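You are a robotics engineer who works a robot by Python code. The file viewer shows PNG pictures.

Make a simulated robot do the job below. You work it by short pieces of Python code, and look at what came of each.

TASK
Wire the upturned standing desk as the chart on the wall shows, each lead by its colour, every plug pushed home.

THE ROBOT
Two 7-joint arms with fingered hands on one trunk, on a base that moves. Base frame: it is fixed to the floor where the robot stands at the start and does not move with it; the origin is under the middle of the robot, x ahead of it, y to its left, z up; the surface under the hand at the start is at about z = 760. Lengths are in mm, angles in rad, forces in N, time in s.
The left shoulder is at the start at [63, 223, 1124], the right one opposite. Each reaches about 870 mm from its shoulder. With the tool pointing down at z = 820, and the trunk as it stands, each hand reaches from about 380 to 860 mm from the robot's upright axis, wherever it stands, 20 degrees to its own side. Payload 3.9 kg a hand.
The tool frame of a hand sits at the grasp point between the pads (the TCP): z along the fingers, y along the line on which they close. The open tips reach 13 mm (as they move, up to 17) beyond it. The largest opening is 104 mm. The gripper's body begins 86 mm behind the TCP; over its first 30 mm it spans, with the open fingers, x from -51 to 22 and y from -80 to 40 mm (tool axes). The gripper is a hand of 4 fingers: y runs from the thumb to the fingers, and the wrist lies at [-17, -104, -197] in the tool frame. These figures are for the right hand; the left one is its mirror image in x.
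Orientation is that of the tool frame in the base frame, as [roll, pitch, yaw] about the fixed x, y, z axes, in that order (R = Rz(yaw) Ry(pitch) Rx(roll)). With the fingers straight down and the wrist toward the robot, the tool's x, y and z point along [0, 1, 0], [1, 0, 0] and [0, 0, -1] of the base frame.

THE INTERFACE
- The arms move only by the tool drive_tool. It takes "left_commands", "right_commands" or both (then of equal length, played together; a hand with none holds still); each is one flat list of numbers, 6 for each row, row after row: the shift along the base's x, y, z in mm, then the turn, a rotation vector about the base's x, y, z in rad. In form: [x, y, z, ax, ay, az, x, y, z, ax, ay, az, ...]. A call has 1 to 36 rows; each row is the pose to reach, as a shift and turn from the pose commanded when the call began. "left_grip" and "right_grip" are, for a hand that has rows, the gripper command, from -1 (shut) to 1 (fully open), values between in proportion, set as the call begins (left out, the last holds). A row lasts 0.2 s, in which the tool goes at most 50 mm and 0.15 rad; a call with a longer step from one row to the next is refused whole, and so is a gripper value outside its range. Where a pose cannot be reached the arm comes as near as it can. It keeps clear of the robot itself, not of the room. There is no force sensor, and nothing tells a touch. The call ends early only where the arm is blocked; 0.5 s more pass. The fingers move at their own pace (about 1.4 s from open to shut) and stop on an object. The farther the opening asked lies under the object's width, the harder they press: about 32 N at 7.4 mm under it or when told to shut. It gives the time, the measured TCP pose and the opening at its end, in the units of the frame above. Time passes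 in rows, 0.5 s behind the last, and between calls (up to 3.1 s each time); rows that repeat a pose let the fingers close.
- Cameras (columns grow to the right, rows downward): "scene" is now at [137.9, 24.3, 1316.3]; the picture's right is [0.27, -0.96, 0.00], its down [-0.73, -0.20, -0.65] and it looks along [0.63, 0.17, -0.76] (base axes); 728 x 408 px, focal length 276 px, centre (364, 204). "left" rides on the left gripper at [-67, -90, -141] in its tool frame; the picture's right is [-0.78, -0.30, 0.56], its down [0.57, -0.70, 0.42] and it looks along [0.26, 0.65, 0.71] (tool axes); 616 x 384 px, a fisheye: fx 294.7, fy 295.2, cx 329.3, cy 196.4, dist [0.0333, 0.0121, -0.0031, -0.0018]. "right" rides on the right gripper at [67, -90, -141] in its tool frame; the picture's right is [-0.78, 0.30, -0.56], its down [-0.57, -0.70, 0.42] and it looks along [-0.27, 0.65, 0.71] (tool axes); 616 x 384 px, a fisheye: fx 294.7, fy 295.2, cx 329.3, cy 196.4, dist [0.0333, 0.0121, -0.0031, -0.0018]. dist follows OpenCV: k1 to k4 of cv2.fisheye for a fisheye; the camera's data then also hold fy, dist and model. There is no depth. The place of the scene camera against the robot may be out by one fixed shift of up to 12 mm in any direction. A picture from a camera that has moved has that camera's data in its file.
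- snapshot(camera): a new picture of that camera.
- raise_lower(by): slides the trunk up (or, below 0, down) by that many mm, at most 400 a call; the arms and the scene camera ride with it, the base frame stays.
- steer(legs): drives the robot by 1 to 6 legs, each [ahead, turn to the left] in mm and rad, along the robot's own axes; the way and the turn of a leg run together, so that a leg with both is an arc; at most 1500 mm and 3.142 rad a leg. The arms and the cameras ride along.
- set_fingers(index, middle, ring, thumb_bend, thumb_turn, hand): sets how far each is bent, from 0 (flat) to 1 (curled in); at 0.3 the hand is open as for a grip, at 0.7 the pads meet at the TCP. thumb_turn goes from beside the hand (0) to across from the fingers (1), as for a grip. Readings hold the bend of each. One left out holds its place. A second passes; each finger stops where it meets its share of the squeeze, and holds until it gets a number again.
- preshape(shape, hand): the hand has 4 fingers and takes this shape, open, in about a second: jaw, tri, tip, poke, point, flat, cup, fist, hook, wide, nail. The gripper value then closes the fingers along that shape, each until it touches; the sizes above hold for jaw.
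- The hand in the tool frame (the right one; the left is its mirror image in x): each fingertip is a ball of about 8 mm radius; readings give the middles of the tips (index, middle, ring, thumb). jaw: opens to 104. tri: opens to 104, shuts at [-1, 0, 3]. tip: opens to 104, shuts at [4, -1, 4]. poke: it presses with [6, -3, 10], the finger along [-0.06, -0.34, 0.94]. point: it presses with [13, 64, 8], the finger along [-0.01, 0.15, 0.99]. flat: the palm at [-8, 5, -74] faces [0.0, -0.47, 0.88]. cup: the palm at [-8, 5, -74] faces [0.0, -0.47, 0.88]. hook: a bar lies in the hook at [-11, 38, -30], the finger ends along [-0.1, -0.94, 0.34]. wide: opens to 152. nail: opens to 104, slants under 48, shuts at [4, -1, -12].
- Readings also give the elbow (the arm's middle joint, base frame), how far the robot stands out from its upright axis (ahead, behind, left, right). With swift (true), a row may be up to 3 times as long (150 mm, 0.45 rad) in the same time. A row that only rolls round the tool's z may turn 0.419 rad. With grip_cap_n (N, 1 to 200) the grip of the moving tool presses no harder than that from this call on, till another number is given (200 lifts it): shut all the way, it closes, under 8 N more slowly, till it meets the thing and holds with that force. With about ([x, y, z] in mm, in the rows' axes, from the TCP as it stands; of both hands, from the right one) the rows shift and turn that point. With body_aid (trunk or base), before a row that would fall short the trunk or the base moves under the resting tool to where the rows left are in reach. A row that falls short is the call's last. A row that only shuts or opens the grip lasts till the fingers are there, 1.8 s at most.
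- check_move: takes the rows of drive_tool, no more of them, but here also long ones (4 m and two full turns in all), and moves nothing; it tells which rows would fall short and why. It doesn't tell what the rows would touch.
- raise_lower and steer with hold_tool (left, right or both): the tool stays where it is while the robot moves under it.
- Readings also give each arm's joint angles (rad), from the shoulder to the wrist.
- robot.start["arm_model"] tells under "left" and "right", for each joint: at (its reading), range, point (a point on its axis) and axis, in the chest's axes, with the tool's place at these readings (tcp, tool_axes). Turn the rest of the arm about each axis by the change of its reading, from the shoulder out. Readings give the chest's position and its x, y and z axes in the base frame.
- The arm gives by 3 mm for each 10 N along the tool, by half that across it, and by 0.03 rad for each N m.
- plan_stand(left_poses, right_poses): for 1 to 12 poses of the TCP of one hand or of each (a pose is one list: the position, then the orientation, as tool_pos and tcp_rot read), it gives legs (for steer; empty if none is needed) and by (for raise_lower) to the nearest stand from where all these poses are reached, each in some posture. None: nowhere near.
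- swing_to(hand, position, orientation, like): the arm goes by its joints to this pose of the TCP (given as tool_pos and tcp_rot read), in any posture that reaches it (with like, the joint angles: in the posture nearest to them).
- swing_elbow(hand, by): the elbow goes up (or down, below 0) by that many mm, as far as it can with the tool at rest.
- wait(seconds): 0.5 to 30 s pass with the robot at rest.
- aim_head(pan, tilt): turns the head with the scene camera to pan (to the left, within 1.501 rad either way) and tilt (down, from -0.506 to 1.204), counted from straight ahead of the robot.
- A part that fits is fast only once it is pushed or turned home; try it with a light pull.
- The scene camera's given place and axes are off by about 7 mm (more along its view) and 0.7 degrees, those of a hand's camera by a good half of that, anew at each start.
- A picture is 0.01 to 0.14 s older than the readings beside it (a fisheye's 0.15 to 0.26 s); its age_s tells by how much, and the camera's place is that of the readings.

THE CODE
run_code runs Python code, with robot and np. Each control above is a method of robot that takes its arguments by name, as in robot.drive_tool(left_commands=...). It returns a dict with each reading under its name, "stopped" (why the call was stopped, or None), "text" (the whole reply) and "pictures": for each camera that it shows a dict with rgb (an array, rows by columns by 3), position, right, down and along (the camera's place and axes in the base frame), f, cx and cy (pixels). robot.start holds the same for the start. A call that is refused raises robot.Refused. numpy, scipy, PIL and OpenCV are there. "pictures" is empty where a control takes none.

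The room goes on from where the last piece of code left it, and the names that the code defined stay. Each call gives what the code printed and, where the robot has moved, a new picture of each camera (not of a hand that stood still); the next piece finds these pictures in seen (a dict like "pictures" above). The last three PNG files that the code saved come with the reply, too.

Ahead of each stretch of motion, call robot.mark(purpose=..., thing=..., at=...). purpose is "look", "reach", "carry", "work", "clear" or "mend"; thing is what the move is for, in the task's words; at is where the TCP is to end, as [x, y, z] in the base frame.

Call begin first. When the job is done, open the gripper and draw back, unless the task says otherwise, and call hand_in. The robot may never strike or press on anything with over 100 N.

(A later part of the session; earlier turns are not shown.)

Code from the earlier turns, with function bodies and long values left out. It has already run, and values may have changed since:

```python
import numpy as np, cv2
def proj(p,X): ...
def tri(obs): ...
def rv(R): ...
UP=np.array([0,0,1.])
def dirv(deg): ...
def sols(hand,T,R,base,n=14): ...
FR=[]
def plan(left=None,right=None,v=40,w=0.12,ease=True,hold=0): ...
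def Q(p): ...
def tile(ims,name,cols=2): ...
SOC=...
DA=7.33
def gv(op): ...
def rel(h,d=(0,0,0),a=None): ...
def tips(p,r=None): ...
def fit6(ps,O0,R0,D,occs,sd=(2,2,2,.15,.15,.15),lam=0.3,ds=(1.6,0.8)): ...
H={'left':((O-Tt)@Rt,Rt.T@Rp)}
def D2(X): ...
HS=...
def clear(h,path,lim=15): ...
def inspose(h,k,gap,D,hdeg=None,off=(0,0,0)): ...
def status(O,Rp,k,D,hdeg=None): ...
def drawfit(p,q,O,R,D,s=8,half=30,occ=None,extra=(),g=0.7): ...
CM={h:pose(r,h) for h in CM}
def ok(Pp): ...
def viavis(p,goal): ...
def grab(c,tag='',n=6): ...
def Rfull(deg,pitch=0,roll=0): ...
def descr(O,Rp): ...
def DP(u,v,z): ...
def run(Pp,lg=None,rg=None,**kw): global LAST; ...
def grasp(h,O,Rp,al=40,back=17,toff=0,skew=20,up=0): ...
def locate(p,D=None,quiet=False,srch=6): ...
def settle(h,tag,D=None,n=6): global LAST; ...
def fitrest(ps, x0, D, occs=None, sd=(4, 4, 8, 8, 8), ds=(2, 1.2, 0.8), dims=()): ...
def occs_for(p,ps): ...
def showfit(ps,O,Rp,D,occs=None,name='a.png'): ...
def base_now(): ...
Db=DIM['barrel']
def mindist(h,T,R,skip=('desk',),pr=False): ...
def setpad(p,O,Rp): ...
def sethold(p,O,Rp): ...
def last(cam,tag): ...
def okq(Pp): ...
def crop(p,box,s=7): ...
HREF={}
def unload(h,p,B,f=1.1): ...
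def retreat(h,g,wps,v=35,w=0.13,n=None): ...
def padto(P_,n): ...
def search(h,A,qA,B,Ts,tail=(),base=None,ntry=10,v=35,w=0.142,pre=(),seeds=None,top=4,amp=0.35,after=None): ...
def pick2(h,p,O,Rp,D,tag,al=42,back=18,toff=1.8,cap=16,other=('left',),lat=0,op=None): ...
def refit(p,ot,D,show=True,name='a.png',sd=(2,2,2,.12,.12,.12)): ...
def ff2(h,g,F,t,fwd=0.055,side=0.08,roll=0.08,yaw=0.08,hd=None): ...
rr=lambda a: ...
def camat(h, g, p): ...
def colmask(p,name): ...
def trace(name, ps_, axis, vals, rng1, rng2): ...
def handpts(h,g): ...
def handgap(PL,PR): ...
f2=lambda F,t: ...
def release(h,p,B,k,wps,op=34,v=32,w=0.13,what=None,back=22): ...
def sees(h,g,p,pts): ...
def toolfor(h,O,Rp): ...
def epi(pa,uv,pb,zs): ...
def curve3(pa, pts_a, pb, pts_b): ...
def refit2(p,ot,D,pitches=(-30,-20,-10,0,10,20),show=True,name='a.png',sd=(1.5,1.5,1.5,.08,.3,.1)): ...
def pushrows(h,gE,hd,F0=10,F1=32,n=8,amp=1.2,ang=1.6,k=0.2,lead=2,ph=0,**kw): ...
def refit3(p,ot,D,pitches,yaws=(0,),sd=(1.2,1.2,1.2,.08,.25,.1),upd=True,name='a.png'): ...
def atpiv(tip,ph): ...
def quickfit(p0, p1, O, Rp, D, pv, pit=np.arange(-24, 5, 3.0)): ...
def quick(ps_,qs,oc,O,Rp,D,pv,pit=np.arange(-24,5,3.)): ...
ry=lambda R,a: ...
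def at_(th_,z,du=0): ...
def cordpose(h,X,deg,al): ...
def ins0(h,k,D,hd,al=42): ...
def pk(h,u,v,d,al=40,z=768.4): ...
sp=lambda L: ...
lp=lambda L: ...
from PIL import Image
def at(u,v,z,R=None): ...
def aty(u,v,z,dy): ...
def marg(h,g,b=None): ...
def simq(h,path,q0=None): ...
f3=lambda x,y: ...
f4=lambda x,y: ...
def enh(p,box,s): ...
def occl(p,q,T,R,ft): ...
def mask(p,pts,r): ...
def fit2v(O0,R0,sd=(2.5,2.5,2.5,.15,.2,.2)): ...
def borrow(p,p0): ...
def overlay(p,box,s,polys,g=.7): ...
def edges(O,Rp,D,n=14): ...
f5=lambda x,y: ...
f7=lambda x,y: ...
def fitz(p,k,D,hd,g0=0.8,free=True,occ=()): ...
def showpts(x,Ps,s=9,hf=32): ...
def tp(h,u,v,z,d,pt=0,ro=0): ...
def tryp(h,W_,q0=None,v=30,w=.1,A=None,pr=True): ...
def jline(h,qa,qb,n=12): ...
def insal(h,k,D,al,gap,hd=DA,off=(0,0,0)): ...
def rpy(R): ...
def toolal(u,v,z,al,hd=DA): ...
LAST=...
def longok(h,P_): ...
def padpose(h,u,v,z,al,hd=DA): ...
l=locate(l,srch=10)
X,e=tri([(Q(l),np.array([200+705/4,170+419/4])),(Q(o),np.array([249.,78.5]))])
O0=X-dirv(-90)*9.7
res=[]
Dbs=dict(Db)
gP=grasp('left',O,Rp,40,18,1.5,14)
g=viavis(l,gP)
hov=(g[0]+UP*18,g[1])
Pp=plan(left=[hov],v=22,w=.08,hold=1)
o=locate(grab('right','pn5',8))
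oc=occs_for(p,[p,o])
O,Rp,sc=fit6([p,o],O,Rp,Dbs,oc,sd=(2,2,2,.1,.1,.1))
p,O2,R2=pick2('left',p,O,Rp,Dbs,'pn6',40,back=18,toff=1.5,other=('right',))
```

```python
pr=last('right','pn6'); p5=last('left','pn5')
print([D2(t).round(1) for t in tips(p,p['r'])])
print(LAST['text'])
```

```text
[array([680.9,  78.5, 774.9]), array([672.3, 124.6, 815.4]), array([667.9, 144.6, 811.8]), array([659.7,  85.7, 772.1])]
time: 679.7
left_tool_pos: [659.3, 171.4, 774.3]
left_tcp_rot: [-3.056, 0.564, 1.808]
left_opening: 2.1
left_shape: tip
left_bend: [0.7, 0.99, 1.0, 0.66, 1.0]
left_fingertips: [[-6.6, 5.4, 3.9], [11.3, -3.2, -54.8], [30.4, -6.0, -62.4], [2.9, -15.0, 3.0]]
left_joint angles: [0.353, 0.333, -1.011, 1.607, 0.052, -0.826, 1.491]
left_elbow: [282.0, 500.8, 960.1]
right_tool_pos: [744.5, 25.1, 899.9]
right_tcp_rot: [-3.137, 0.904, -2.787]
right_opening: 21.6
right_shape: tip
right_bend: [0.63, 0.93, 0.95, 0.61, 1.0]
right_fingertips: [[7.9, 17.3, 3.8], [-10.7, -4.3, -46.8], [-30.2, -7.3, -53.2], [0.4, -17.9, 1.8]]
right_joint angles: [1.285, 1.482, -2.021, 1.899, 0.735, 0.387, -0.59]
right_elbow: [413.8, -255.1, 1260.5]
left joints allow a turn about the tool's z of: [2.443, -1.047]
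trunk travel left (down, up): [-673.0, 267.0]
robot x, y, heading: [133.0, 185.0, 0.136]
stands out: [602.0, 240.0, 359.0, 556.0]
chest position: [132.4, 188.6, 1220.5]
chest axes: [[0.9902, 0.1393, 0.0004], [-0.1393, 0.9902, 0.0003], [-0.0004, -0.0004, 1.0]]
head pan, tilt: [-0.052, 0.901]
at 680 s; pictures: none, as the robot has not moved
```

```python
pr=last('right','pn6'); c=proj(Q(pr),O2-R2[:,0]*15).round().astype(int); print(c)
c2=proj(Q(p),O2-R2[:,0]*15).round().astype(int); print(c2)
c3=proj(Q(p5),O-Rp[:,0]*15).round().astype(int); print(c3)
tile([enh(pr,(c[0]-35,c[1]-35,c[0]+35,c[1]+35),9),enh(p,(c2[0]-63,c2[1]-63,c2[0]+63,c2[1]+63),5),enh(p5,(c3[0]-63,c3[1]-63,c3[0]+63,c3[1]+63),5)],'a.png',3)
for x in FR[::-1]:
    if x['cam']=='left' and x['r'] is not None and 'left_opening' in x['r']: print(x['tag'],x['r']['left_opening'],x['r']['left_bend'],end=' | ')
```

```text
[267  78]
[329 258]
[348 266]
pn6 2.1 [0.7, 0.99, 1.0, 0.66, 1.0] | pn5 26.6 [0.6, 0.93, 0.95, 0.6, 1.0] | pn4 33.7 [0.58, 0.93, 0.95, 0.58, 1.0] | yr19 33.7 [0.58, 0.93, 0.95, 0.58, 1.0] | yr18 33.7 [0.58, 0.93, 0.95, 0.58, 1.0] | yr17 33.7 [0.58, 0.93, 0.95, 0.58, 1.0] | yr16 33.7 [0.58, 0.93, 0.95, 0.58, 1.0] | yr15 33.7 [0.58, 0.93, 0.95, 0.58, 1.0] | yr14 33.7 [0.58, 0.93, 0.95, 0.58, 1.0] | yr13 33.7 [0.58, 0.93, 0.95, 0.58, 1.0] | yr12 33.7 [0.58, 0.93, 0.95, 0.58, 1.0] | yr11 33.7 [0.58, 0.93, 0.95, 0.58, 1.0] | yr10 33.7 [0.58, 0.93, 0.95, 0.58, 1.0] | yr9 33.7 [0.58, 0.93, 0.95, 0.58, 1.0] | yr8 28.8 [0.61, 0.93, 0.95, 0.59, 1.0] | yr7 28.8 [0.61, 0.93, 0.95, 0.59, 1.0] | yr6 28.8 [0.61, 0.93, 0.95, 0.59, 1.0] | yr5 28.8 [0.61, 0.93, 0.95, 0.59, 1.0] | yr4 28.8 [0.61, 0.93, 0.95, 0.59, 1.0] | yr2 28.8 [0.61, 0.93, 0.95, 0.59, 1.0] | yr1 28.8 [0.61, 0.93, 0.95, 0.59, 1.0] | yr1 28.8 [0.61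, 0.93, 0.95, 0.59, 1.0] | pf27 13.7 [0.68, 1.0, 1.0, 0.65, 1.0] | pf26 14.1 [0.68, 1.0, 1.0, 0.65, 1.0] | pf25 15.5 [0.68, 0.95, 0.97, 0.64, 1.0] | pf24 17.0 [0.65, 0.93, 0.95, 0.64, 1.0] | pf23 29.1 [0.6, 0.93, 0.95, 0.6, 1.0] | pf22 6.0 [0.67, 1.0, 1.0, 0.67, 1.0] | pf21 7.0 [0.67, 1.0, 1.0, 0.67, 1.0] | pf20x 25.5 [0.61, 0.93, 0.95, 0.61, 1.0] | pf20 25.5 [0.61, 0.93, 0.95, 0.61, 1.0] | pf19 31.5 [0.58, 0.93, 0.95, 0.58, 1.0] | pf18 28.9 [0.6, 0.93, 0.95, 0.58, 1.0] | pf17 6.4 [0.65, 1.0, 1.0, 0.67, 1.0] | pf16 6.4 [0.65, 1.0, 1.0, 0.67, 1.0] | pf15 6.9 [0.65, 1.0, 1.0, 0.67, 1.0] | pf14 8.4 [0.67, 0.97, 1.0, 0.66, 1.0] | pf13 26.4 [0.61, 0.93, 0.95, 0.59, 1.0] | pf12 5.6 [0.64, 1.0, 1.0, 0.69, 1.0] | pf11 6.3 [0.64, 1.0, 1.0, 0.68, 1.0] | pf10 6.8 [0.65, 1.0, 1.0, 0.68, 1.0] | pf9 8.3 [0.66, 0.97, 0.99, 0.67, 1.0] | pf8x 23.6 [0.62, 0.93, 0.95, 0.61, 1.0] | pf8 23.6 [0.62, 0.93, 0.95, 0.61, 1.0] | pf7 2.1 [0.67, 1.0, 1.0, 0.66, 1.0] | pf6 7.1 [0.7, 1.0, 1.0, 0.64, 1.0] | pf5 7.1 [0.7, 1.0, 1.0, 0.64, 1.0] | pf4b 7.1 [0.7, 1.0, 1.0, 0.64, 1.0] | pf4 7.1 [0.7, 1.0, 1.0, 0.64, 1.0] | pf3 7.5 [0.69, 1.0, 1.0, 0.64, 1.0] | pf2 9.4 [0.69, 1.0, 1.0, 0.64, 1.0] | pf1 31.6 [0.58, 0.93, 0.95, 0.57, 1.0] | pk9 31.6 [0.58, 0.93, 0.95, 0.57, 1.0] | pk8 31.6 [0.58, 0.93, 0.95, 0.57, 1.0] | pk7 31.6 [0.58, 0.93, 0.95, 0.57, 1.0] | pk6 31.6 [0.58, 0.93, 0.95, 0.57, 1.0] | y5 31.6 [0.58, 0.93, 0.95, 0.57, 1.0] | y4 31.6 [0.58, 0.93, 0.95, 0.57, 1.0] | y1 31.6 [0.58, 0.93, 0.95, 0.57, 1.0] | pn3 31.6 [0.58, 0.93, 0.95, 0.57, 1.0] | pn2 31.6 [0.58, 0.93, 0.95, 0.57, 1.0] | pk2 31.6 [0.58, 0.93, 0.95, 0.57, 1.0] | pk1 31.6 [0.58, 0.93, 0.95, 0.57, 1.0] | w1 31.6 [0.58, 0.93, 0.95, 0.57, 1.0] | w1 31.6 [0.58, 0.93, 0.95, 0.57, 1.0] | pf12 8.9 [0.7, 1.0, 1.0, 0.65, 1.0] | pf12 8.9 [0.7,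 1.0, 1.0, 0.65, 1.0] | pf11 8.6 [0.7, 1.0, 1.0, 0.65, 1.0] | pf11 7.2 [0.7, 1.0, 1.0, 0.66, 1.0] | pf10 8.9 [0.7, 1.0, 1.0, 0.66, 1.0] | pf9 10.9 [0.7, 1.0, 1.0, 0.65, 1.0] | pf8 10.9 [0.7, 1.0, 1.0, 0.65, 1.0] | pf7 11.2 [0.7, 1.0, 1.0, 0.65, 1.0] | pf6 11.8 [0.68, 1.0, 1.0, 0.64, 1.0] | pu11 11.3 [0.68, 1.0, 1.0, 0.64, 1.0] | pu10 13.2 [0.69, 1.0, 1.0, 0.64, 1.0] | pu9 13.2 [0.69, 1.0, 1.0, 0.64, 1.0] | pu8 13.2 [0.69, 1.0, 1.0, 0.64, 1.0] | pu7 13.1 [0.69, 1.0, 1.0, 0.64, 1.0] | pf5 10.6 [0.68, 1.0, 1.0, 0.64, 1.0] | pu6 12.9 [0.68, 1.0, 1.0, 0.64, 1.0] | pf4 12.9 [0.68, 1.0, 1.0, 0.64, 1.0] | pf3 12.6 [0.68, 1.0, 1.0, 0.64, 1.0] | pf2 12.5 [0.7, 0.97, 0.99, 0.63, 1.0] | pf1 30.6 [0.58, 0.93, 0.95, 0.57, 1.0] | pu5 30.6 [0.58, 0.93, 0.95, 0.57, 1.0] | pu4 30.6 [0.58, 0.93, 0.95, 0.57, 1.0] | pu3 30.6 [0.58, 0.93, 0.95, 0.57, 1.0] | pu2 30.6 [0.58, 0.93, 0.95, 0.57, 1.0] | pu1 30.6 [0.58, 0.93, 0.95, 0.57, 1.0] | n0 30.6 [0.58, 0.93, 0.95, 0.57, 1.0] | rm16 30.6 [0.58, 0.93, 0.95, 0.57, 1.0] | rm9 30.6 [0.58, 0.93, 0.95, 0.57, 1.0] | rm5 30.6 [0.58, 0.93, 0.95, 0.57, 1.0] | rm4 30.6 [0.58, 0.93, 0.95, 0.57, 1.0] | k3 30.6 [0.58, 0.93, 0.95, 0.57, 1.0] | k2 30.6 [0.58, 0.93, 0.95, 0.57, 1.0] | k1 30.6 [0.58, 0.93, 0.95, 0.57, 1.0] | rl9 30.6 [0.58, 0.93, 0.95, 0.57, 1.0] | rl8 30.6 [0.58, 0.93, 0.95, 0.57, 1.0] | rl7 30.6 [0.58, 0.93, 0.95, 0.57, 1.0] | rl6 30.6 [0.58, 0.93, 0.95, 0.57, 1.0] | rl5 30.6 [0.58, 0.93, 0.95, 0.57, 1.0] | rl4 30.6 [0.58, 0.93, 0.95, 0.57, 1.0] | rl3 30.6 [0.58, 0.93, 0.95, 0.57, 1.0] | rl2 30.6 [0.58, 0.93, 0.95, 0.57, 1.0] | rl1 30.6 [0.58, 0.93, 0.95, 0.57, 1.0] | rr11 30.6 [0.58, 0.93, 0.95, 0.57, 1.0] | rr10 30.6 [0.58, 0.93, 0.95, 0.57, 1.0] | rr9 30.6 [0.58, 0.93, 0.95, 0.57, 1.0] | rr8 30.6 [0.58, 0.93, 0.95, 0.57, 1.0] | rr7b 30.6 [0.58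, 0.93, 0.95, 0.57, 1.0] | rr7 30.6 [0.58, 0.93, 0.95, 0.57, 1.0] | rr6 30.6 [0.58, 0.93, 0.95, 0.57, 1.0] | rr5 30.6 [0.58, 0.93, 0.95, 0.57, 1.0] | rr4 30.6 [0.58, 0.93, 0.95, 0.57, 1.0] | rr3 30.6 [0.58, 0.93, 0.95, 0.57, 1.0] | rr2 30.6 [0.58, 0.93, 0.95, 0.57, 1.0] | rr1 30.6 [0.58, 0.93, 0.95, 0.57, 1.0] | rr0 30.6 [0.58, 0.93, 0.95, 0.57, 1.0] | h21 30.6 [0.58, 0.93, 0.95, 0.57, 1.0] | dk4 30.6 [0.58, 0.93, 0.95, 0.57, 1.0] | dk3 30.6 [0.58, 0.93, 0.95, 0.57, 1.0] | dk2 30.6 [0.58, 0.93, 0.95, 0.57, 1.0] | dk1 30.6 [0.58, 0.93, 0.95, 0.57, 1.0] | dk0 30.6 [0.58, 0.93, 0.95, 0.57, 1.0] | s20 30.6 [0.58, 0.93, 0.95, 0.57, 1.0] | gr18 30.6 [0.58, 0.93, 0.95, 0.57, 1.0] | gr17 30.6 [0.58, 0.93, 0.95, 0.57, 1.0] | gr16 30.6 [0.58, 0.93, 0.95, 0.57, 1.0] | gr15 30.6 [0.58, 0.93, 0.95, 0.57, 1.0] | gr12 30.6 [0.58, 0.93, 0.95, 0.57, 1.0] | gr11 30.6 [0.58, 0.93, 0.95, 0.57, 1.0] | bk23 30.6 [0.58, 0.93, 0.95, 0.57, 1.0] | bk21 30.6 [0.58, 0.93, 0.95, 0.57, 1.0] | bk20 30.6 [0.58, 0.93, 0.95, 0.57, 1.0] | bk19 30.6 [0.58, 0.93, 0.95, 0.57, 1.0] | bk18 30.6 [0.58, 0.93, 0.95, 0.57, 1.0] | bk17 30.6 [0.58, 0.93, 0.95, 0.57, 1.0] | bk16 30.6 [0.58, 0.93, 0.95, 0.57, 1.0] | bk15 30.6 [0.58, 0.93, 0.95, 0.57, 1.0] | bk14 30.6 [0.58, 0.93, 0.95, 0.57, 1.0] | bk13 30.6 [0.58, 0.93, 0.95, 0.57, 1.0] | bk12 9.1 [0.7, 1.0, 1.0, 0.65, 1.0] | bk11 9.3 [0.69, 1.0, 1.0, 0.65, 1.0] | bk10 10.9 [0.7, 1.0, 1.0, 0.65, 1.0] | bk9 9.4 [0.69, 1.0, 1.0, 0.66, 1.0] | bk8 9.7 [0.69, 1.0, 1.0, 0.66, 1.0] | bk7 9.4 [0.68, 1.0, 1.0, 0.66, 1.0] | bk6 10.7 [0.68, 1.0, 1.0, 0.66, 1.0] | bk5 11.4 [0.68, 1.0, 1.0, 0.65, 1.0] | bk4 12.2 [0.68, 1.0, 1.0, 0.64, 1.0] | bk3 9.4 [0.67, 1.0, 1.0, 0.65, 1.0] | bk2 10.4 [0.67, 1.0, 1.0, 0.65, 1.0] | bk1 24.1 [0.6, 0.93, 0.95, 0.6, 1.0] | l_h28 30.9 [0.58, 0.93,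 0.95, 0.58, 1.0] | s 30.9 [0.58, 0.93, 0.95, 0.58, 1.0] | r 6.5 [0.67, 1.0, 1.0, 0.68, 1.0] | r 6.7 [0.66, 1.0, 1.0, 0.67, 1.0] | r 6.4 [0.67, 1.0, 1.0, 0.67, 1.0] | r 6.3 [0.67, 1.0, 1.0, 0.68, 1.0] | r 6.3 [0.67, 1.0, 1.0, 0.68, 1.0] | q 7.2 [0.66, 0.98, 1.0, 0.67, 1.0] | q 32.6 [0.58, 0.93, 0.95, 0.56, 1.0] | q 6.2 [0.72, 0.97, 0.99, 0.66, 1.0] | p 28.0 [0.59, 0.93, 0.95, 0.59, 1.0] | p 28.0 [0.59, 0.93, 0.95, 0.59, 1.0] | o 29.8 [0.58, 0.93, 0.95, 0.59, 1.0] | n 34.9 [0.58, 0.93, 0.95, 0.57, 1.0] | n 7.7 [0.69, 1.0, 1.0, 0.66, 1.0] | n 7.9 [0.68, 1.0, 1.0, 0.66, 1.0] | n 7.9 [0.68, 1.0, 1.0, 0.66, 1.0] | n 8.0 [0.68, 1.0, 1.0, 0.66, 1.0] | n 8.1 [0.68, 1.0, 1.0, 0.66, 1.0] | n 8.0 [0.68, 1.0, 1.0, 0.66, 1.0] | Traceback (most recent call last):
  File "code432", line 6, in <module>
    if x['cam']=='left' and x['r'] is not None and 'left_opening' in x['r']: print(x['tag'],x['r']['left_opening'],x['r']['left_bend'],end=' | ')
                            ~^^^^^
KeyError: 'r'
at 680 s; pictures: a.png
```

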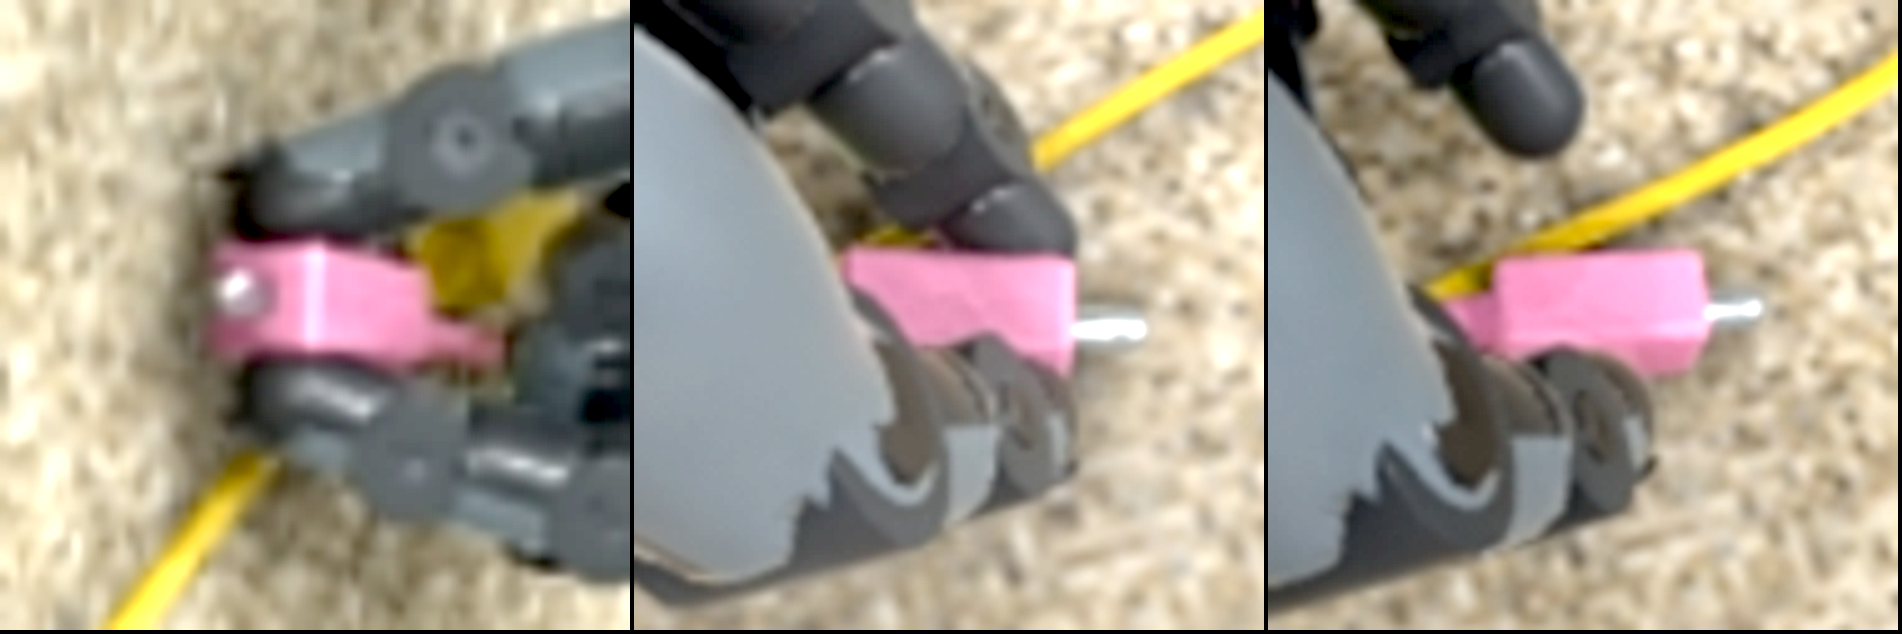

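```python
ps=[p,pr]; oc=occs_for(p,ps); res=[]
for dv in (4,7,10):
  for du in (-3,0):
    for d in (-91,-97):
      for pt in (8,-5):
        O_,R_,sc=fit6(ps,O+DP(du,dv,0)-DP(0,0,0)+UP*(0 if pt>0 else 2),Rfull(d,pt,0),Dbs,oc,sd=(3,3,2,.1,.15,.15),ds=(2.2,1.3,.8)); res.append((sc,O_,R_))
res.sort(key=lambda r:-r[0])
for r in res[:4]: print(round(r[0],1),end=' '); descr(r[1],r[2])
_,O2,R2=res[0]; showfit(ps,O2,R2,Dbs,oc); sethold(p,O2,R2); setpad(p,O2,R2); HREF['left']=H['left']
```

```text
48.6 O [653.96 160.39 771.47] desk [669.08  75.65 771.47] dir -97.3 pitch(nose down) 11.9 roll -0.7
48.5 O [654.22 160.17 772.35] desk [669.31  75.39 772.35] dir -96.6 pitch(nose down) 9.6 roll 0.4
48.5 O [653.97 160.38 771.42] desk [669.09  75.64 771.42] dir -97.1 pitch(nose down) 12.1 roll -1.0
48.5 O [654.33 159.47 775.3 ] desk [669.33  74.68 775.3 ] dir -96.5 pitch(nose down) 0.1 roll 1.7
PAD [[ -6.33  10.69   2.31]
 [ -7.29 -11.56  -1.04]]
at 680 s; pictures: a.png
```

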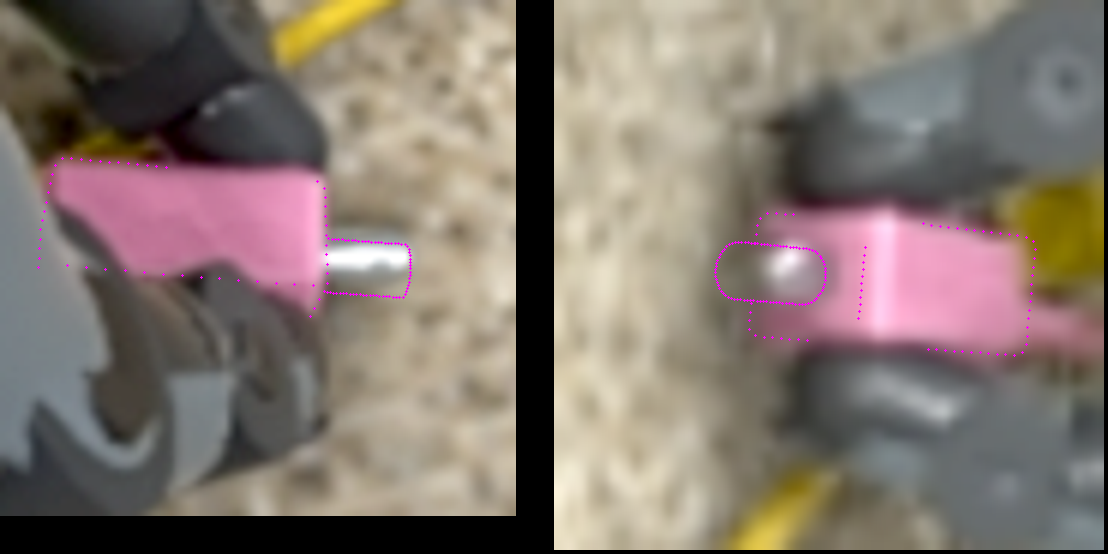

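```python
robot.mark(purpose='mend',thing='grip the pink plug anew at its middle',at=[float(x) for x in CM['left'][0]-R2[:,0]*11])
g=rel('left',-Rfull(-95)[:,0]*5+UP*2)
run({'left':[CM['left'],CM['left'],g]},lg=gv(27))
p=settle('left','pn7'); pr=locate(grab('right','pn7',8),quiet=True); ps=[p,pr]; oc=occs_for(p,ps)
O3,R3=fitrest(ps,[O2[0],O2[1],-95,6,0],Dbs,oc); showfit(ps,O3,R3,Dbs,oc); print([D2(t).round(1) for t in tips(p,p['r'])[::3]])
```

```text
left pos [660.8 178.6 773.2] err [0.6  0.69 0.21] rot err mrad [ 0.  1. -2.] open 29.4 idx [-8.7 20.9  4.2] thumb [ -0.8 -23.4   2.4] elbow [280.1, 504.6, 963.2] q [0.347, 0.347, -1.005, 1.618, 0.059, -0.824, 1.484] chest z 1219.9
locate left 190 med px 0.04 4 dev [ 0.3 -0.  -1.7  0.3 -1.7  0.1] sd [0.07 0.07 0.08]
vis-cmd (u,v,z) [-1.27  0.17  1.53] rot mrad [ 1.   1.9 -2.1]
O [660.04 164.23 769.54] desk [675.6   78.68 769.54] dir -86.6 pitch(nose down) 7.2 roll 0.9
score 50.2 {}
[array([697.7,  84.2, 774.1]), array([653. ,  88.9, 774.6])]
at 682 s; pictures: scene, left, a.png
```

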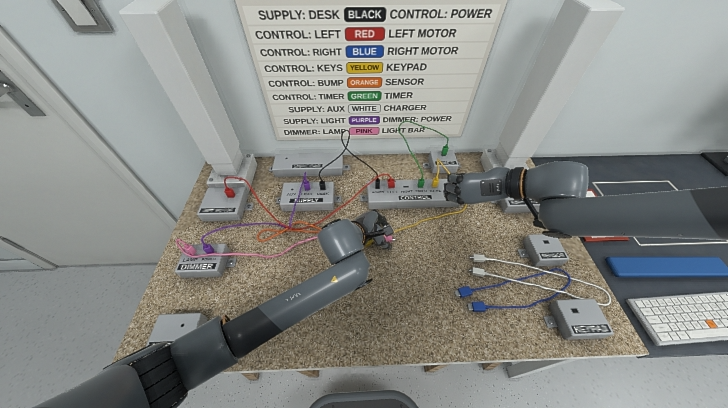

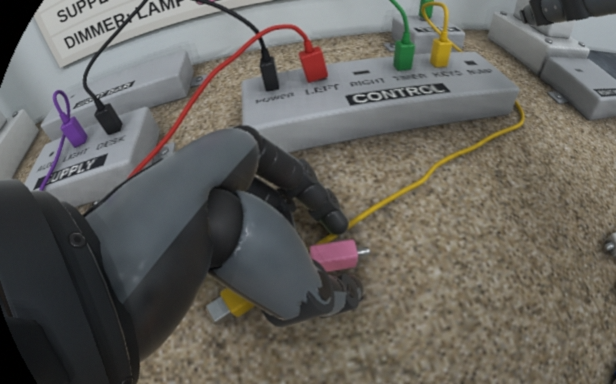

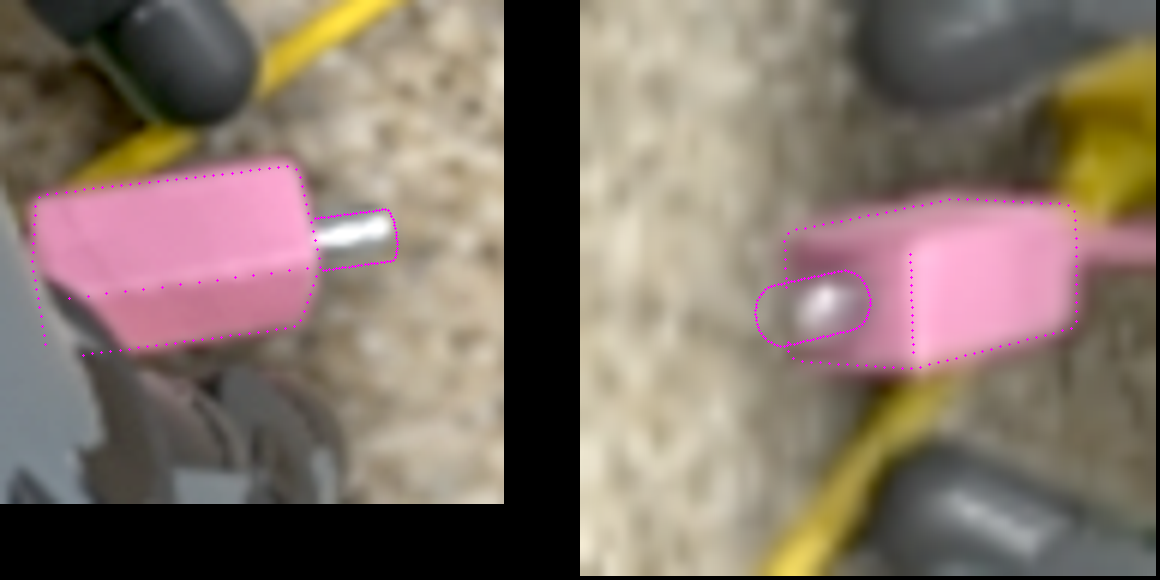

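```python
for D_,nm in ((Db,'flat'),(Dbs,'side')):
    for ro in (-25,0,25):
        print(nm,ro,end=' '); O_,R_=fitrest(ps,[O3[0],O3[1],-87,6,ro],D_,oc,sd=(4,4,8,8,20))
tile([enh(pr,(235,45,305,115),9),enh(seen['scene'],(170,200,420,290),5)],'a.png',2)
```

```text
flat -25 O [660.31 164.2  768.81] desk [675.86  78.61 768.81] dir -86.7 pitch(nose down) 9.3 roll -7.2
score 48.8 {}
flat 0 O [660.13 164.27 768.98] desk [675.69  78.71 768.98] dir -86.6 pitch(nose down) 9.4 roll 9.2
score 49.7 {}
flat 25 O [659.5  164.17 770.04] desk [675.06  78.69 770.04] dir -91.0 pitch(nose down) 7.3 roll 21.1
score 48.8 {}
side -25 O [659.99 164.25 769.52] desk [675.55  78.71 769.52] dir -86.7 pitch(nose down) 7.2 roll 0.6
score 50.9 {}
side 0 O [660.04 164.31 769.54] desk [675.61  78.76 769.54] dir -86.5 pitch(nose down) 7.5 roll 1.0
score 51.5 {}
side 25 O [661.75 164.05 771.05] desk [677.27  78.28 771.05] dir -88.4 pitch(nose down) 5.5 roll 26.0
score 46.6 {}
at 682 s; pictures: none, as the robot has not moved
```

```python
O,Rp=fitrest(ps,[660.04,164.3,-86.6,7.4,1],Dbs,oc)
goal=grasp('left',O,Rp,36,19,1.2,14); g=viavis(p,goal); print('shift',D2(g[0]-CM['left'][0]),'turn',np.degrees(rv(g[1]@CM['left'][1].T)))
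run(plan(left=[g],v=6,w=0.04),lg=gv(23))
p=settle('left','pn8'); pr=locate(grab('right','pn8',8),quiet=True); ps=[p,pr]; oc=occs_for(p,ps)
O3,R3=fitrest(ps,[O[0],O[1],-86.6,7,0],Dbs,oc); showfit(ps,O3,R3,Dbs,oc); print([((t-O3)@R3).round(1) for t in tips(p,p['r'])[::3]])
```

```text
O [660.03 164.24 769.53] desk [675.59  78.69 769.53] dir -86.6 pitch(nose down) 7.2 roll 0.7
score 51.5 {}
shift [ 0.92 10.18 -0.19] turn [3.43 1.23 5.07]
left pos [660.6 188.5 772.5] err [ 0.79  0.37 -0.3 ] rot err mrad [ 2.  4. -1.] open 25.0 idx [-8. 19.  4.] thumb [  0.1 -21.4   3. ] elbow [280.0, 491.7, 959.3] q [0.332, 0.316, -0.993, 1.623, -0.023, -0.942, 1.539] chest z 1219.9
locate left 158 med px 0.07 4 dev [-1.   1.3 -0.2 -2.4 -6.9 -3.8] sd [0.07 0.07 0.08]
locate left 159 med px 0.06 4 dev [-0.2  0.9 -0.3  1.2 -1.4 -0.7] sd [0.07 0.07 0.08]
vis-cmd (u,v,z) [-1.16 -0.1   1.45] rot mrad [ 2.   2.9 -0.5]
O [660.48 164.37 769.45] desk [676.05  78.76 769.45] dir -84.6 pitch(nose down) 7.9 roll 0.1
score 51.2 {}
[array([-18.8,  20.7,   1. ]), array([-18.5, -20.5,   1.3])]
at 684 s; pictures: scene, left, a.png
```

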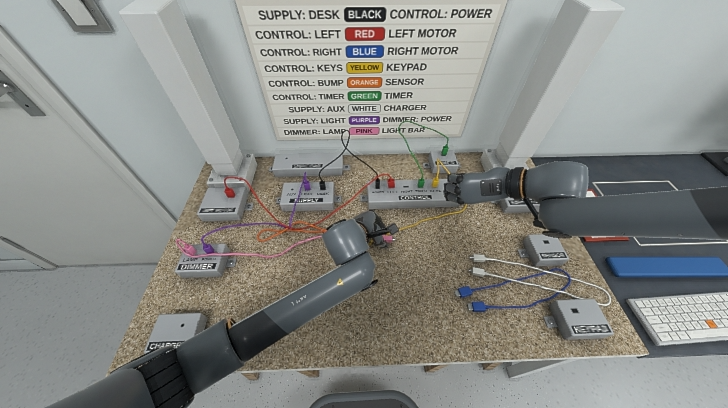

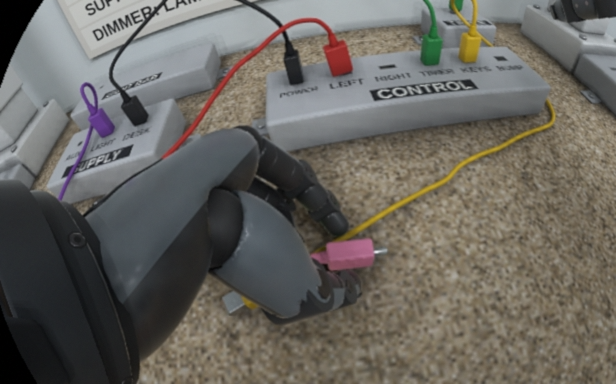

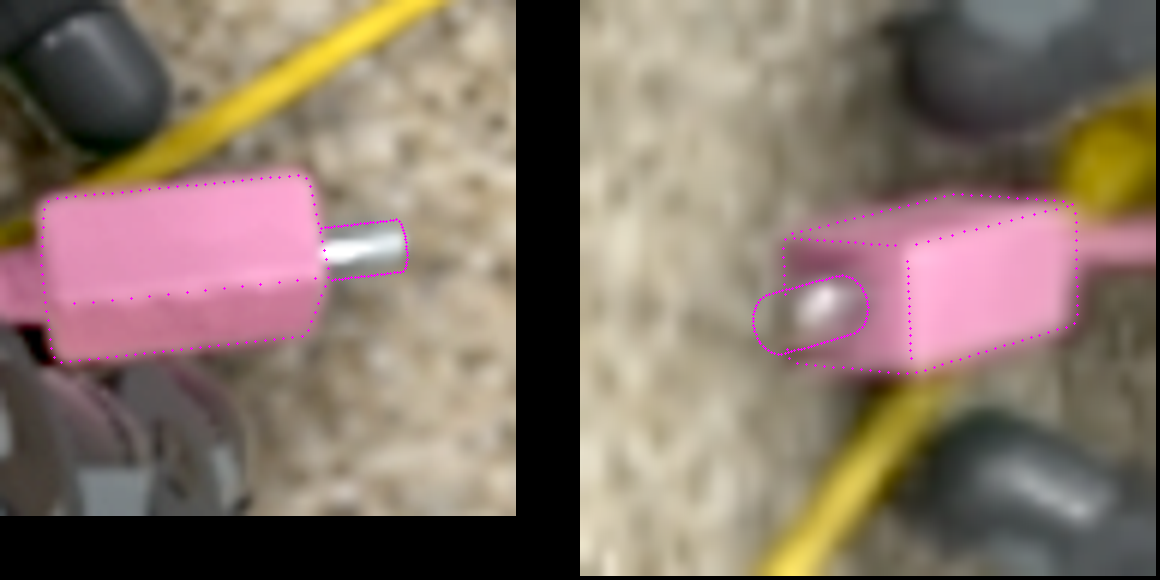

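```python
O,Rp=O3,R3; g=CM['left']
run({'left':[g]},lg=-1,grip_cap_n=9); run({'left':[g]},lg=-1,grip_cap_n=17)
p=settle('left','pn9'); pr=locate(grab('right','pn9',8),quiet=True); ps=[p,pr]; oc=occs_for(p,ps); res=[]
for dv in (0,5):
    for d in (-85,-91):
        O_,R_,sc=fit6(ps,O+dirv(DA+90)*dv,Rfull(d,6,0),Dbs,oc,sd=(3,3,1.5,.1,.1,.15),ds=(2.2,1.3,.8)); res.append((sc,O_,R_))
res.sort(key=lambda r:-r[0])
for r in res[:4]: print(round(r[0],1),end=' '); descr(r[1],r[2])
_,O2,R2=res[0]; showfit(ps,O2,R2,Dbs,oc); sethold(p,O2,R2); setpad(p,O2,R2); HREF['left']=H['left']
```

```text
left pos [660.5 188.  773. ] err [ 0.69 -0.13  0.2 ] rot err mrad [ 2.  4. -1.] open 7.9 idx [-8.4 10.2  4.5] thumb [  2.3 -12.1   1.8] elbow [280.0, 491.7, 959.3] q [0.332, 0.314, -0.993, 1.623, -0.023, -0.942, 1.539] chest z 1219.9
left pos [660.8 187.7 773.3] err [ 0.99 -0.43  0.5 ] rot err mrad [-0.  3. -2.] open 6.8 idx [-8.   9.5  4.3] thumb [  3.7 -10.8   1.5] elbow [280.0, 491.7, 959.3] q [0.332, 0.314, -0.993, 1.625, -0.021, -0.944, 1.539] chest z 1219.9
locate left 162 med px 0.05 4 dev [-0.2 -0.1  0.5  1.6  0.9 -0.1] sd [0.07 0.07 0.08]
vis-cmd (u,v,z) [-1.31 -0.53  2.15] rot mrad [ 0.8  2.6 -0.8]
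46.5 O [656.42 165.9  770.  ] desk [672.22  80.8  770.  ] dir -96.2 pitch(nose down) 9.1 roll 3.9
46.0 O [656.43 165.89 769.87] desk [672.23  80.79 769.87] dir -96.1 pitch(nose down) 9.6 roll 2.7
46.0 O [656.39 166.08 769.72] desk [672.22  80.98 769.72] dir -97.2 pitch(nose down) 9.7 roll 2.6
40.7 O [658.5  168.96 768.67] desk [674.67  83.56 768.67] dir -87.2 pitch(nose down) 7.9 roll 3.1
PAD [[-17.37  12.14   0.67]
 [-19.93 -11.32   0.32]]
at 686 s; pictures: scene, left, a.png
```

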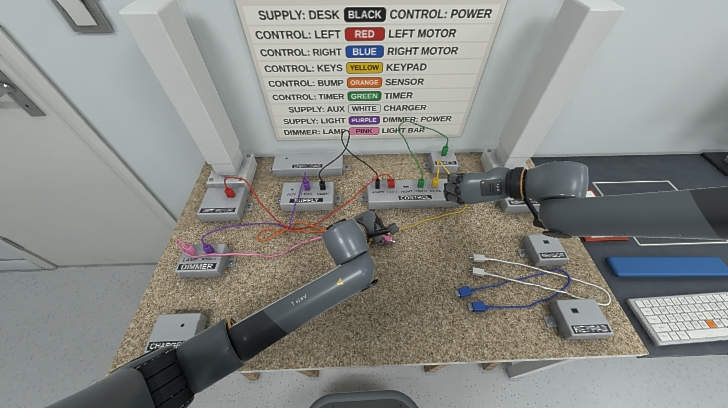

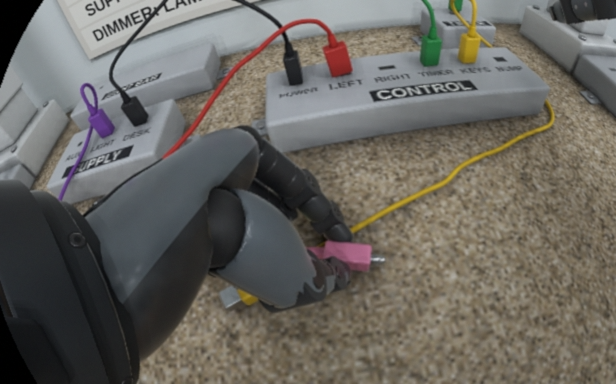

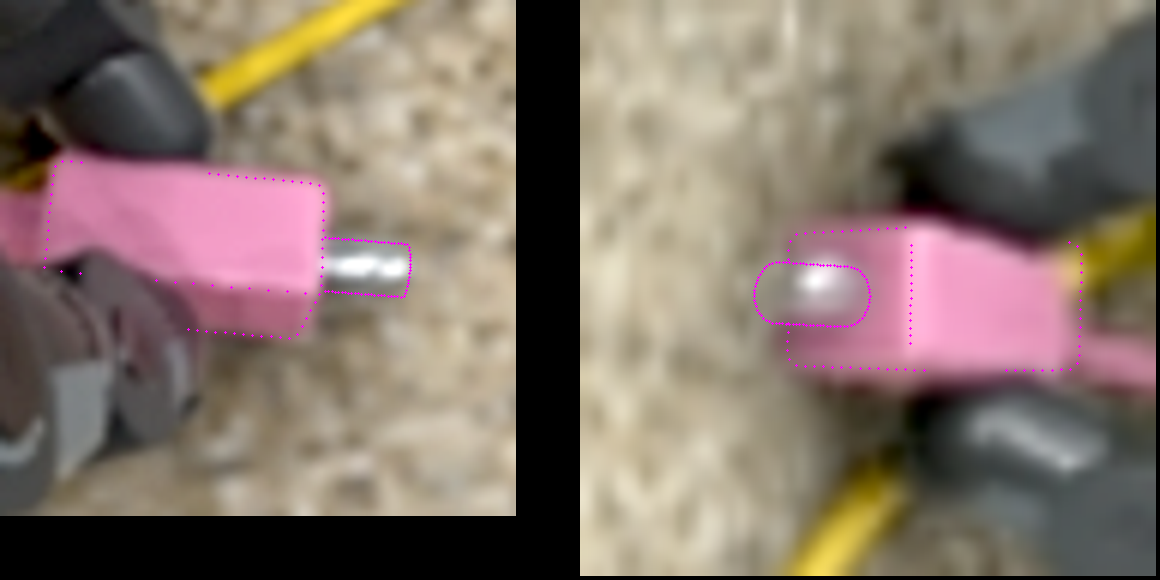

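```python
h='left'
for hd in (25,30,35):
    B_=inspose(h,'LBAR',9,Dbs,hd); print(hd,D2(B_[0]),mindist(h,*B_)); 
    print([ (s[0].round(2),round(s[2],2)) for s in sols(h,*B_,base_now(),12)][:3])
hd=30
W_=[tp(h,672,84,795,-96,14),tp(h,678,105,890,-110,30),tp(h,690,135,985,-125,50),tp(h,720,370,1010,-142,78),tp(h,850,415,975,hd-180,90),inspose(h,'LBAR',70,Dbs,hd,dirv(hd)*-15),inspose(h,'LBAR',9,Dbs,hd)]
print(np.degrees(rv(W_[-3][1]@W_[-1][1].T)))
P_,q,fail,mm=tryp(h,W_,v=36,w=.12); clear(h,P_[3:],20)
```

```text
25 [971.33 390.57 839.24] (25.7, 'cam', 'SUPPLY')
[(array([ 0.79, -0.08,  0.66,  0.87,  0.77, -0.63, -2.1 ]), np.float64(0.32)), (array([ 0.72,  0.43, -0.75,  0.74,  0.22,  0.13, -0.2 ]), np.float64(0.71)), (array([ 0.71,  0.21, -0.09,  0.5 , -0.99,  0.36,  0.37]), np.float64(0.47))]
30 [971.36 390.45 839.24] (22.3, 'cam', 'SUPPLY')
[(array([ 0.66,  0.33, -0.5 ,  0.83,  0.35, -0.03, -0.56]), np.float64(0.73)), (array([ 0.67,  0.29, -0.44,  0.68, -0.3 ,  0.1 ,  0.02]), np.float64(0.64)), (array([ 0.65,  0.29, -0.38,  0.89,  0.63, -0.11, -0.95]), np.float64(0.69))]
35 [971.41 390.33 839.24] (22.2, 'cam', 'SUPPLY')
[(array([ 0.67,  0.12, -0.02,  0.61, -0.95,  0.13,  0.27]), np.float64(0.52)), (array([ 0.97,  0.64, -1.15,  0.92,  2.62,  0.25, -2.09]), np.float64(0.25)), (array([ 1.12,  0.64, -1.51,  0.94,  2.55,  0.37, -1.7 ]), np.float64(0.31))]
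[-0.  0. -0.]
26 fail [] margin 0.17 worst 72 [ 0.68  0.27 -0.39  0.65 -0.44  0.13  0.12]
clear left []
at 686 s; pictures: none, as the robot has not moved
```

```python
print(okq({h:P_}))
robot.mark(purpose='carry',thing='pink plug to LIGHT BAR',at=[float(x) for x in inspose(h,'LBAR',0,Dbs,hd)[0]])
run(plan(left=W_[:3],v=30,w=.11))
p=grab('left','pn10',1); s=grab('scene','pn10',1); Image.fromarray(enh(s,(150,110,470,290),5)).save('a.png')
```

```text
True
left pos [ 674.4  233.4 1003.7] err [-0.21  0.67  0.79] rot err mrad [ 0.  1. -2.] open 6.5 idx [-8.   9.5  4.3] thumb [ 4.4 -9.   2.7] elbow [392.8, 531.5, 1055.4] q [0.808, 0.485, -0.995, 2.039, 0.223, -1.59, 0.923] chest z 1220.0
at 690 s; pictures: scene, left, a.png
```

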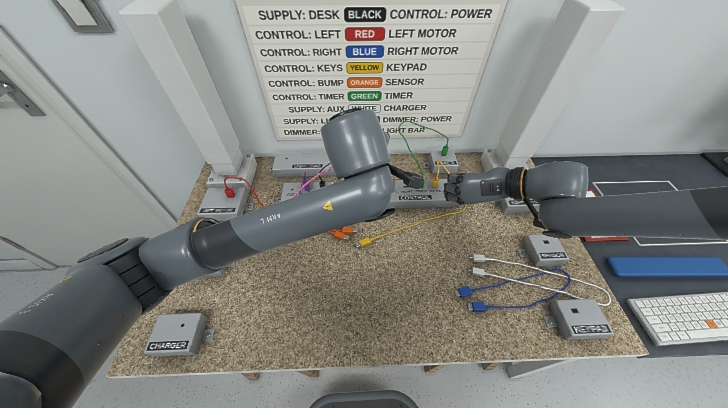

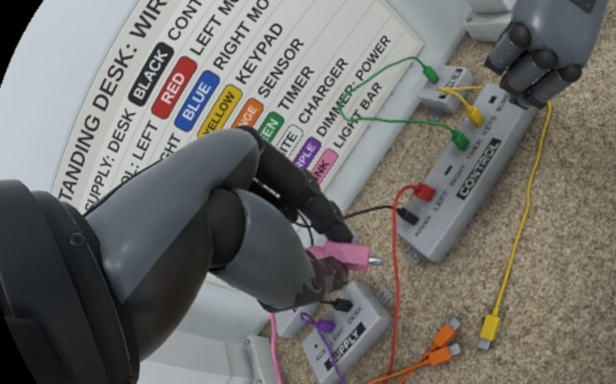

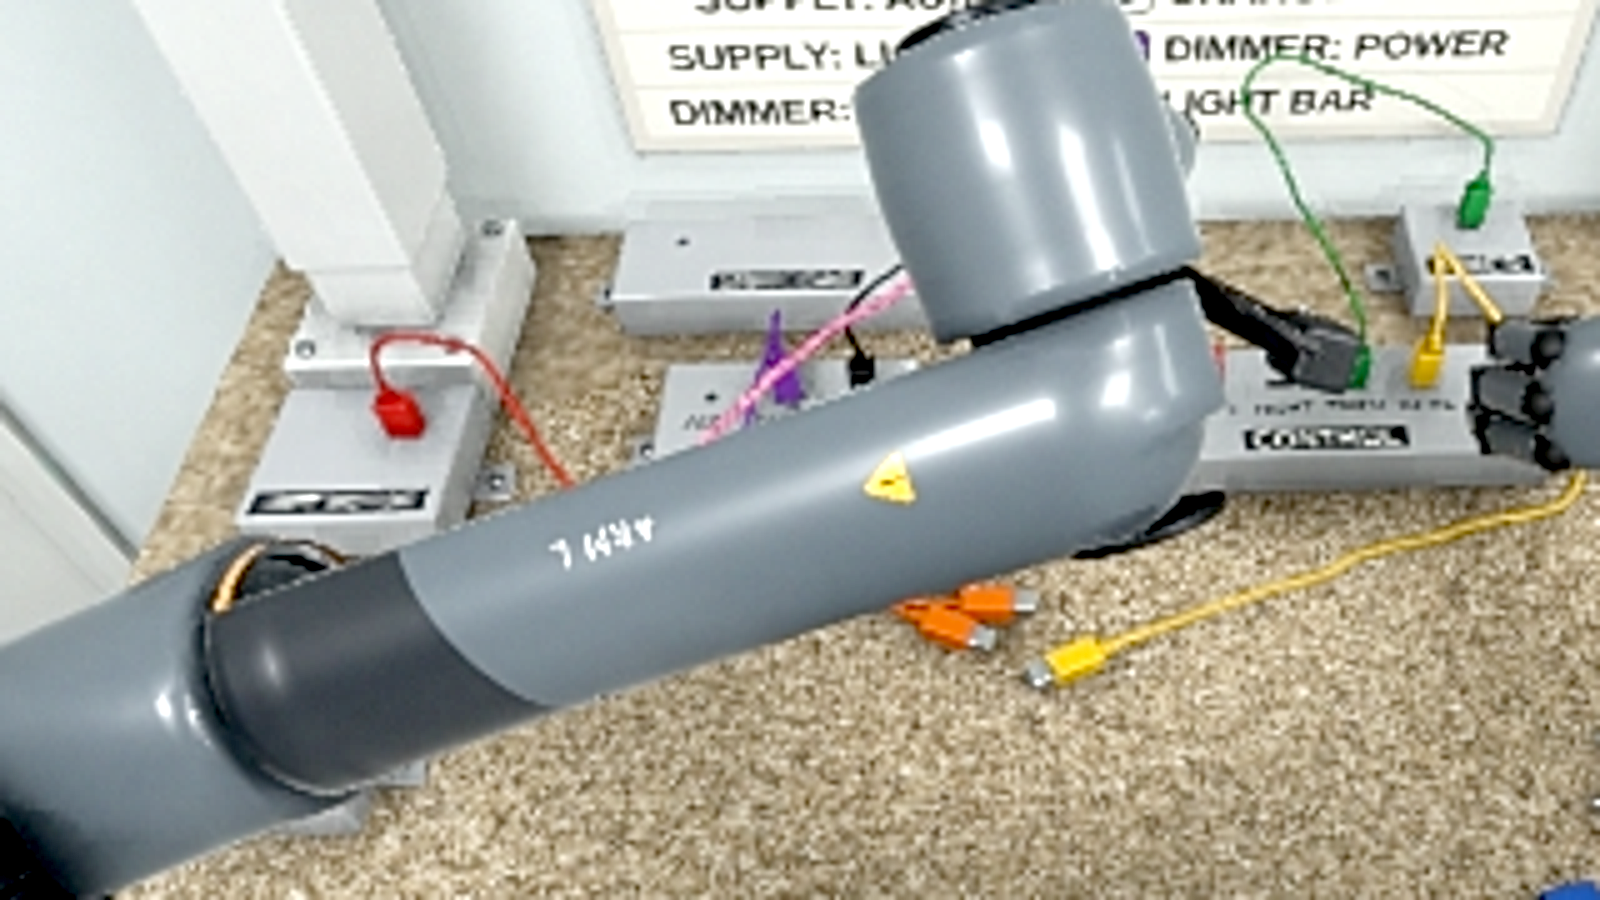

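```python
print(HS)
pr=last('right','pn9')
for u,v,z,d,al in [(790,210,890,90,55),(760,200,900,75,55),(750,190,900,65,55),(740,170,900,60,60),(760,150,910,60,60)]:
    Wg=grasp('right',DP(u,v,z),Rfull(d),al,0,0,14); c=camat('right',Wg,pr); X=SOC['LBAR']+UP*15
    print((u,v,z,d,al),'cam',D2(c['position']).round(0),'dist %.0f'%np.linalg.norm(c['position']-X),'px',proj(c,X).round(0),mindist('right',*Wg),sees('right',Wg,X) if False else '')
```

```text
{'cam': ([-70, -100, -152], 24), 'camarm': ([-35, -88, -155], 14), 'wrist': ([17, -104, -197], 85), 'flange': ([17, -62, -140], 36), 'palm': ([10, -25, -108], 30), 'palm2': ([30, 15, -88], 20), 'palm3': ([-5, 20, -88], 20), 'idxMCP': ([-12, 32, -78], 12), 'idxPIP': ([-11, 36, -35], 10), 'idxDIP': ([-10, 27, -9], 9), 'thMCP': ([-5, -38, -51], 14), 'thIP': ([-7, -28, -18], 10), 'ringPIP': ([34, 22, -40], 10), 'ringDIP': ([32, -7, -42], 9), 'midPIP': ([11, 28, -32], 10)}
(790, 210, 890, 90, 55) cam [ 699.  152. 1045.] dist 431 px [222. 181.] (54.5, 'ringPIP', 'plug POWER') 
(760, 200, 900, 75, 55) cam [ 657.  167. 1055.] dist 456 px [192. 209.] (88.5, 'midPIP', 'plug POWER') 
(750, 190, 900, 65, 55) cam [ 643.  175. 1055.] dist 462 px [169. 236.] (96.1, 'idxDIP', 'plug POWER') 
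(740, 170, 900, 60, 60) cam [ 624.  154. 1048.] dist 482 px [167. 262.] (95.8, 'idxDIP', 'plug POWER') 
(760, 150, 910, 60, 60) cam [ 644.  134. 1058.] dist 484 px [166. 282.] (86.8, 'idxDIP', 'plug POWER')
at 690 s; pictures: none, as the robot has not moved
```

```python
W2_=W_[3:-1]+[inspose(h,'LBAR',8,Dbs,hd)]
W2_[-1]=(W2_[-1][0]-DP(-1.5,-1.2,2.6)+DP(0,0,0),W2_[-1][1])
P_,q,fail,mm=tryp(h,W2_,v=34,w=.11); print(okq({h:P_})); 
run({h:P_})
p=settle('left','pn11',Dbs); pr=locate(grab('right','pn11',8),quiet=True); print(proj(Q(pr),SOC['LBAR']),np.linalg.norm(pr['position']-SOC['LBAR']))
Image.fromarray(pr['rgb']).resize((1232,768)).save('b.png')
O,Rp=refit3(p,[],Dbs,(-10,0,10)); status(O,Rp,'LBAR',Dbs,hd)
```

```text
19 fail [] margin 0.17 worst 70 [ 0.69  0.26 -0.37  0.61 -0.45  0.15  0.1 ]
True
left pos [915.3 512.4 835.4] err [ 0.35 -0.17 -0.24] rot err mrad [ 2. -2. -0.] open 6.6 idx [-8.   9.5  4.3] thumb [ 2.9 -9.1  2.3] elbow [381.1, 485.1, 1020.9] q [0.695, 0.262, -0.394, 0.616, -0.384, 0.14, 0.058] chest z 1218.2
locate left 5 med px 0.39 {} dev [-0.4 -0.5  1.6  0.1 -0.9 -0.2] sd [0.48 0.32 0.49]
vis-cmd (u,v,z) [-1.17 -0.95  2.69] rot mrad [ 2.9 -1.2 -1.4]
[344.88 179.12] 697.9394210230597
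49.4 [-1. -3. -1.] [array([-17.2,  11.3,   2.3]), array([-19. , -10.2,   1.1])]
48.7 [-1.  1.  1.] [array([-16.9,  11.1,   3.1]), array([-19.3, -10.4,   1.8])]
48.2 [ 4. -5. -1.] [array([-17. ,  12.5,  -1.6]), array([-18.7,  -9. ,  -0.8])]
O [915.82 511.99 816.48] desk [973.66 390.96 816.48] dir -169.5 pitch(nose down) 86.7 roll -20.6
tip - socket (u,v,z) [ 0.37 -0.01  8.41] tilt about (u,v,z) deg [-0.15  3.31  1.09]
at 695 s; pictures: scene, left, b.png, a.png
```

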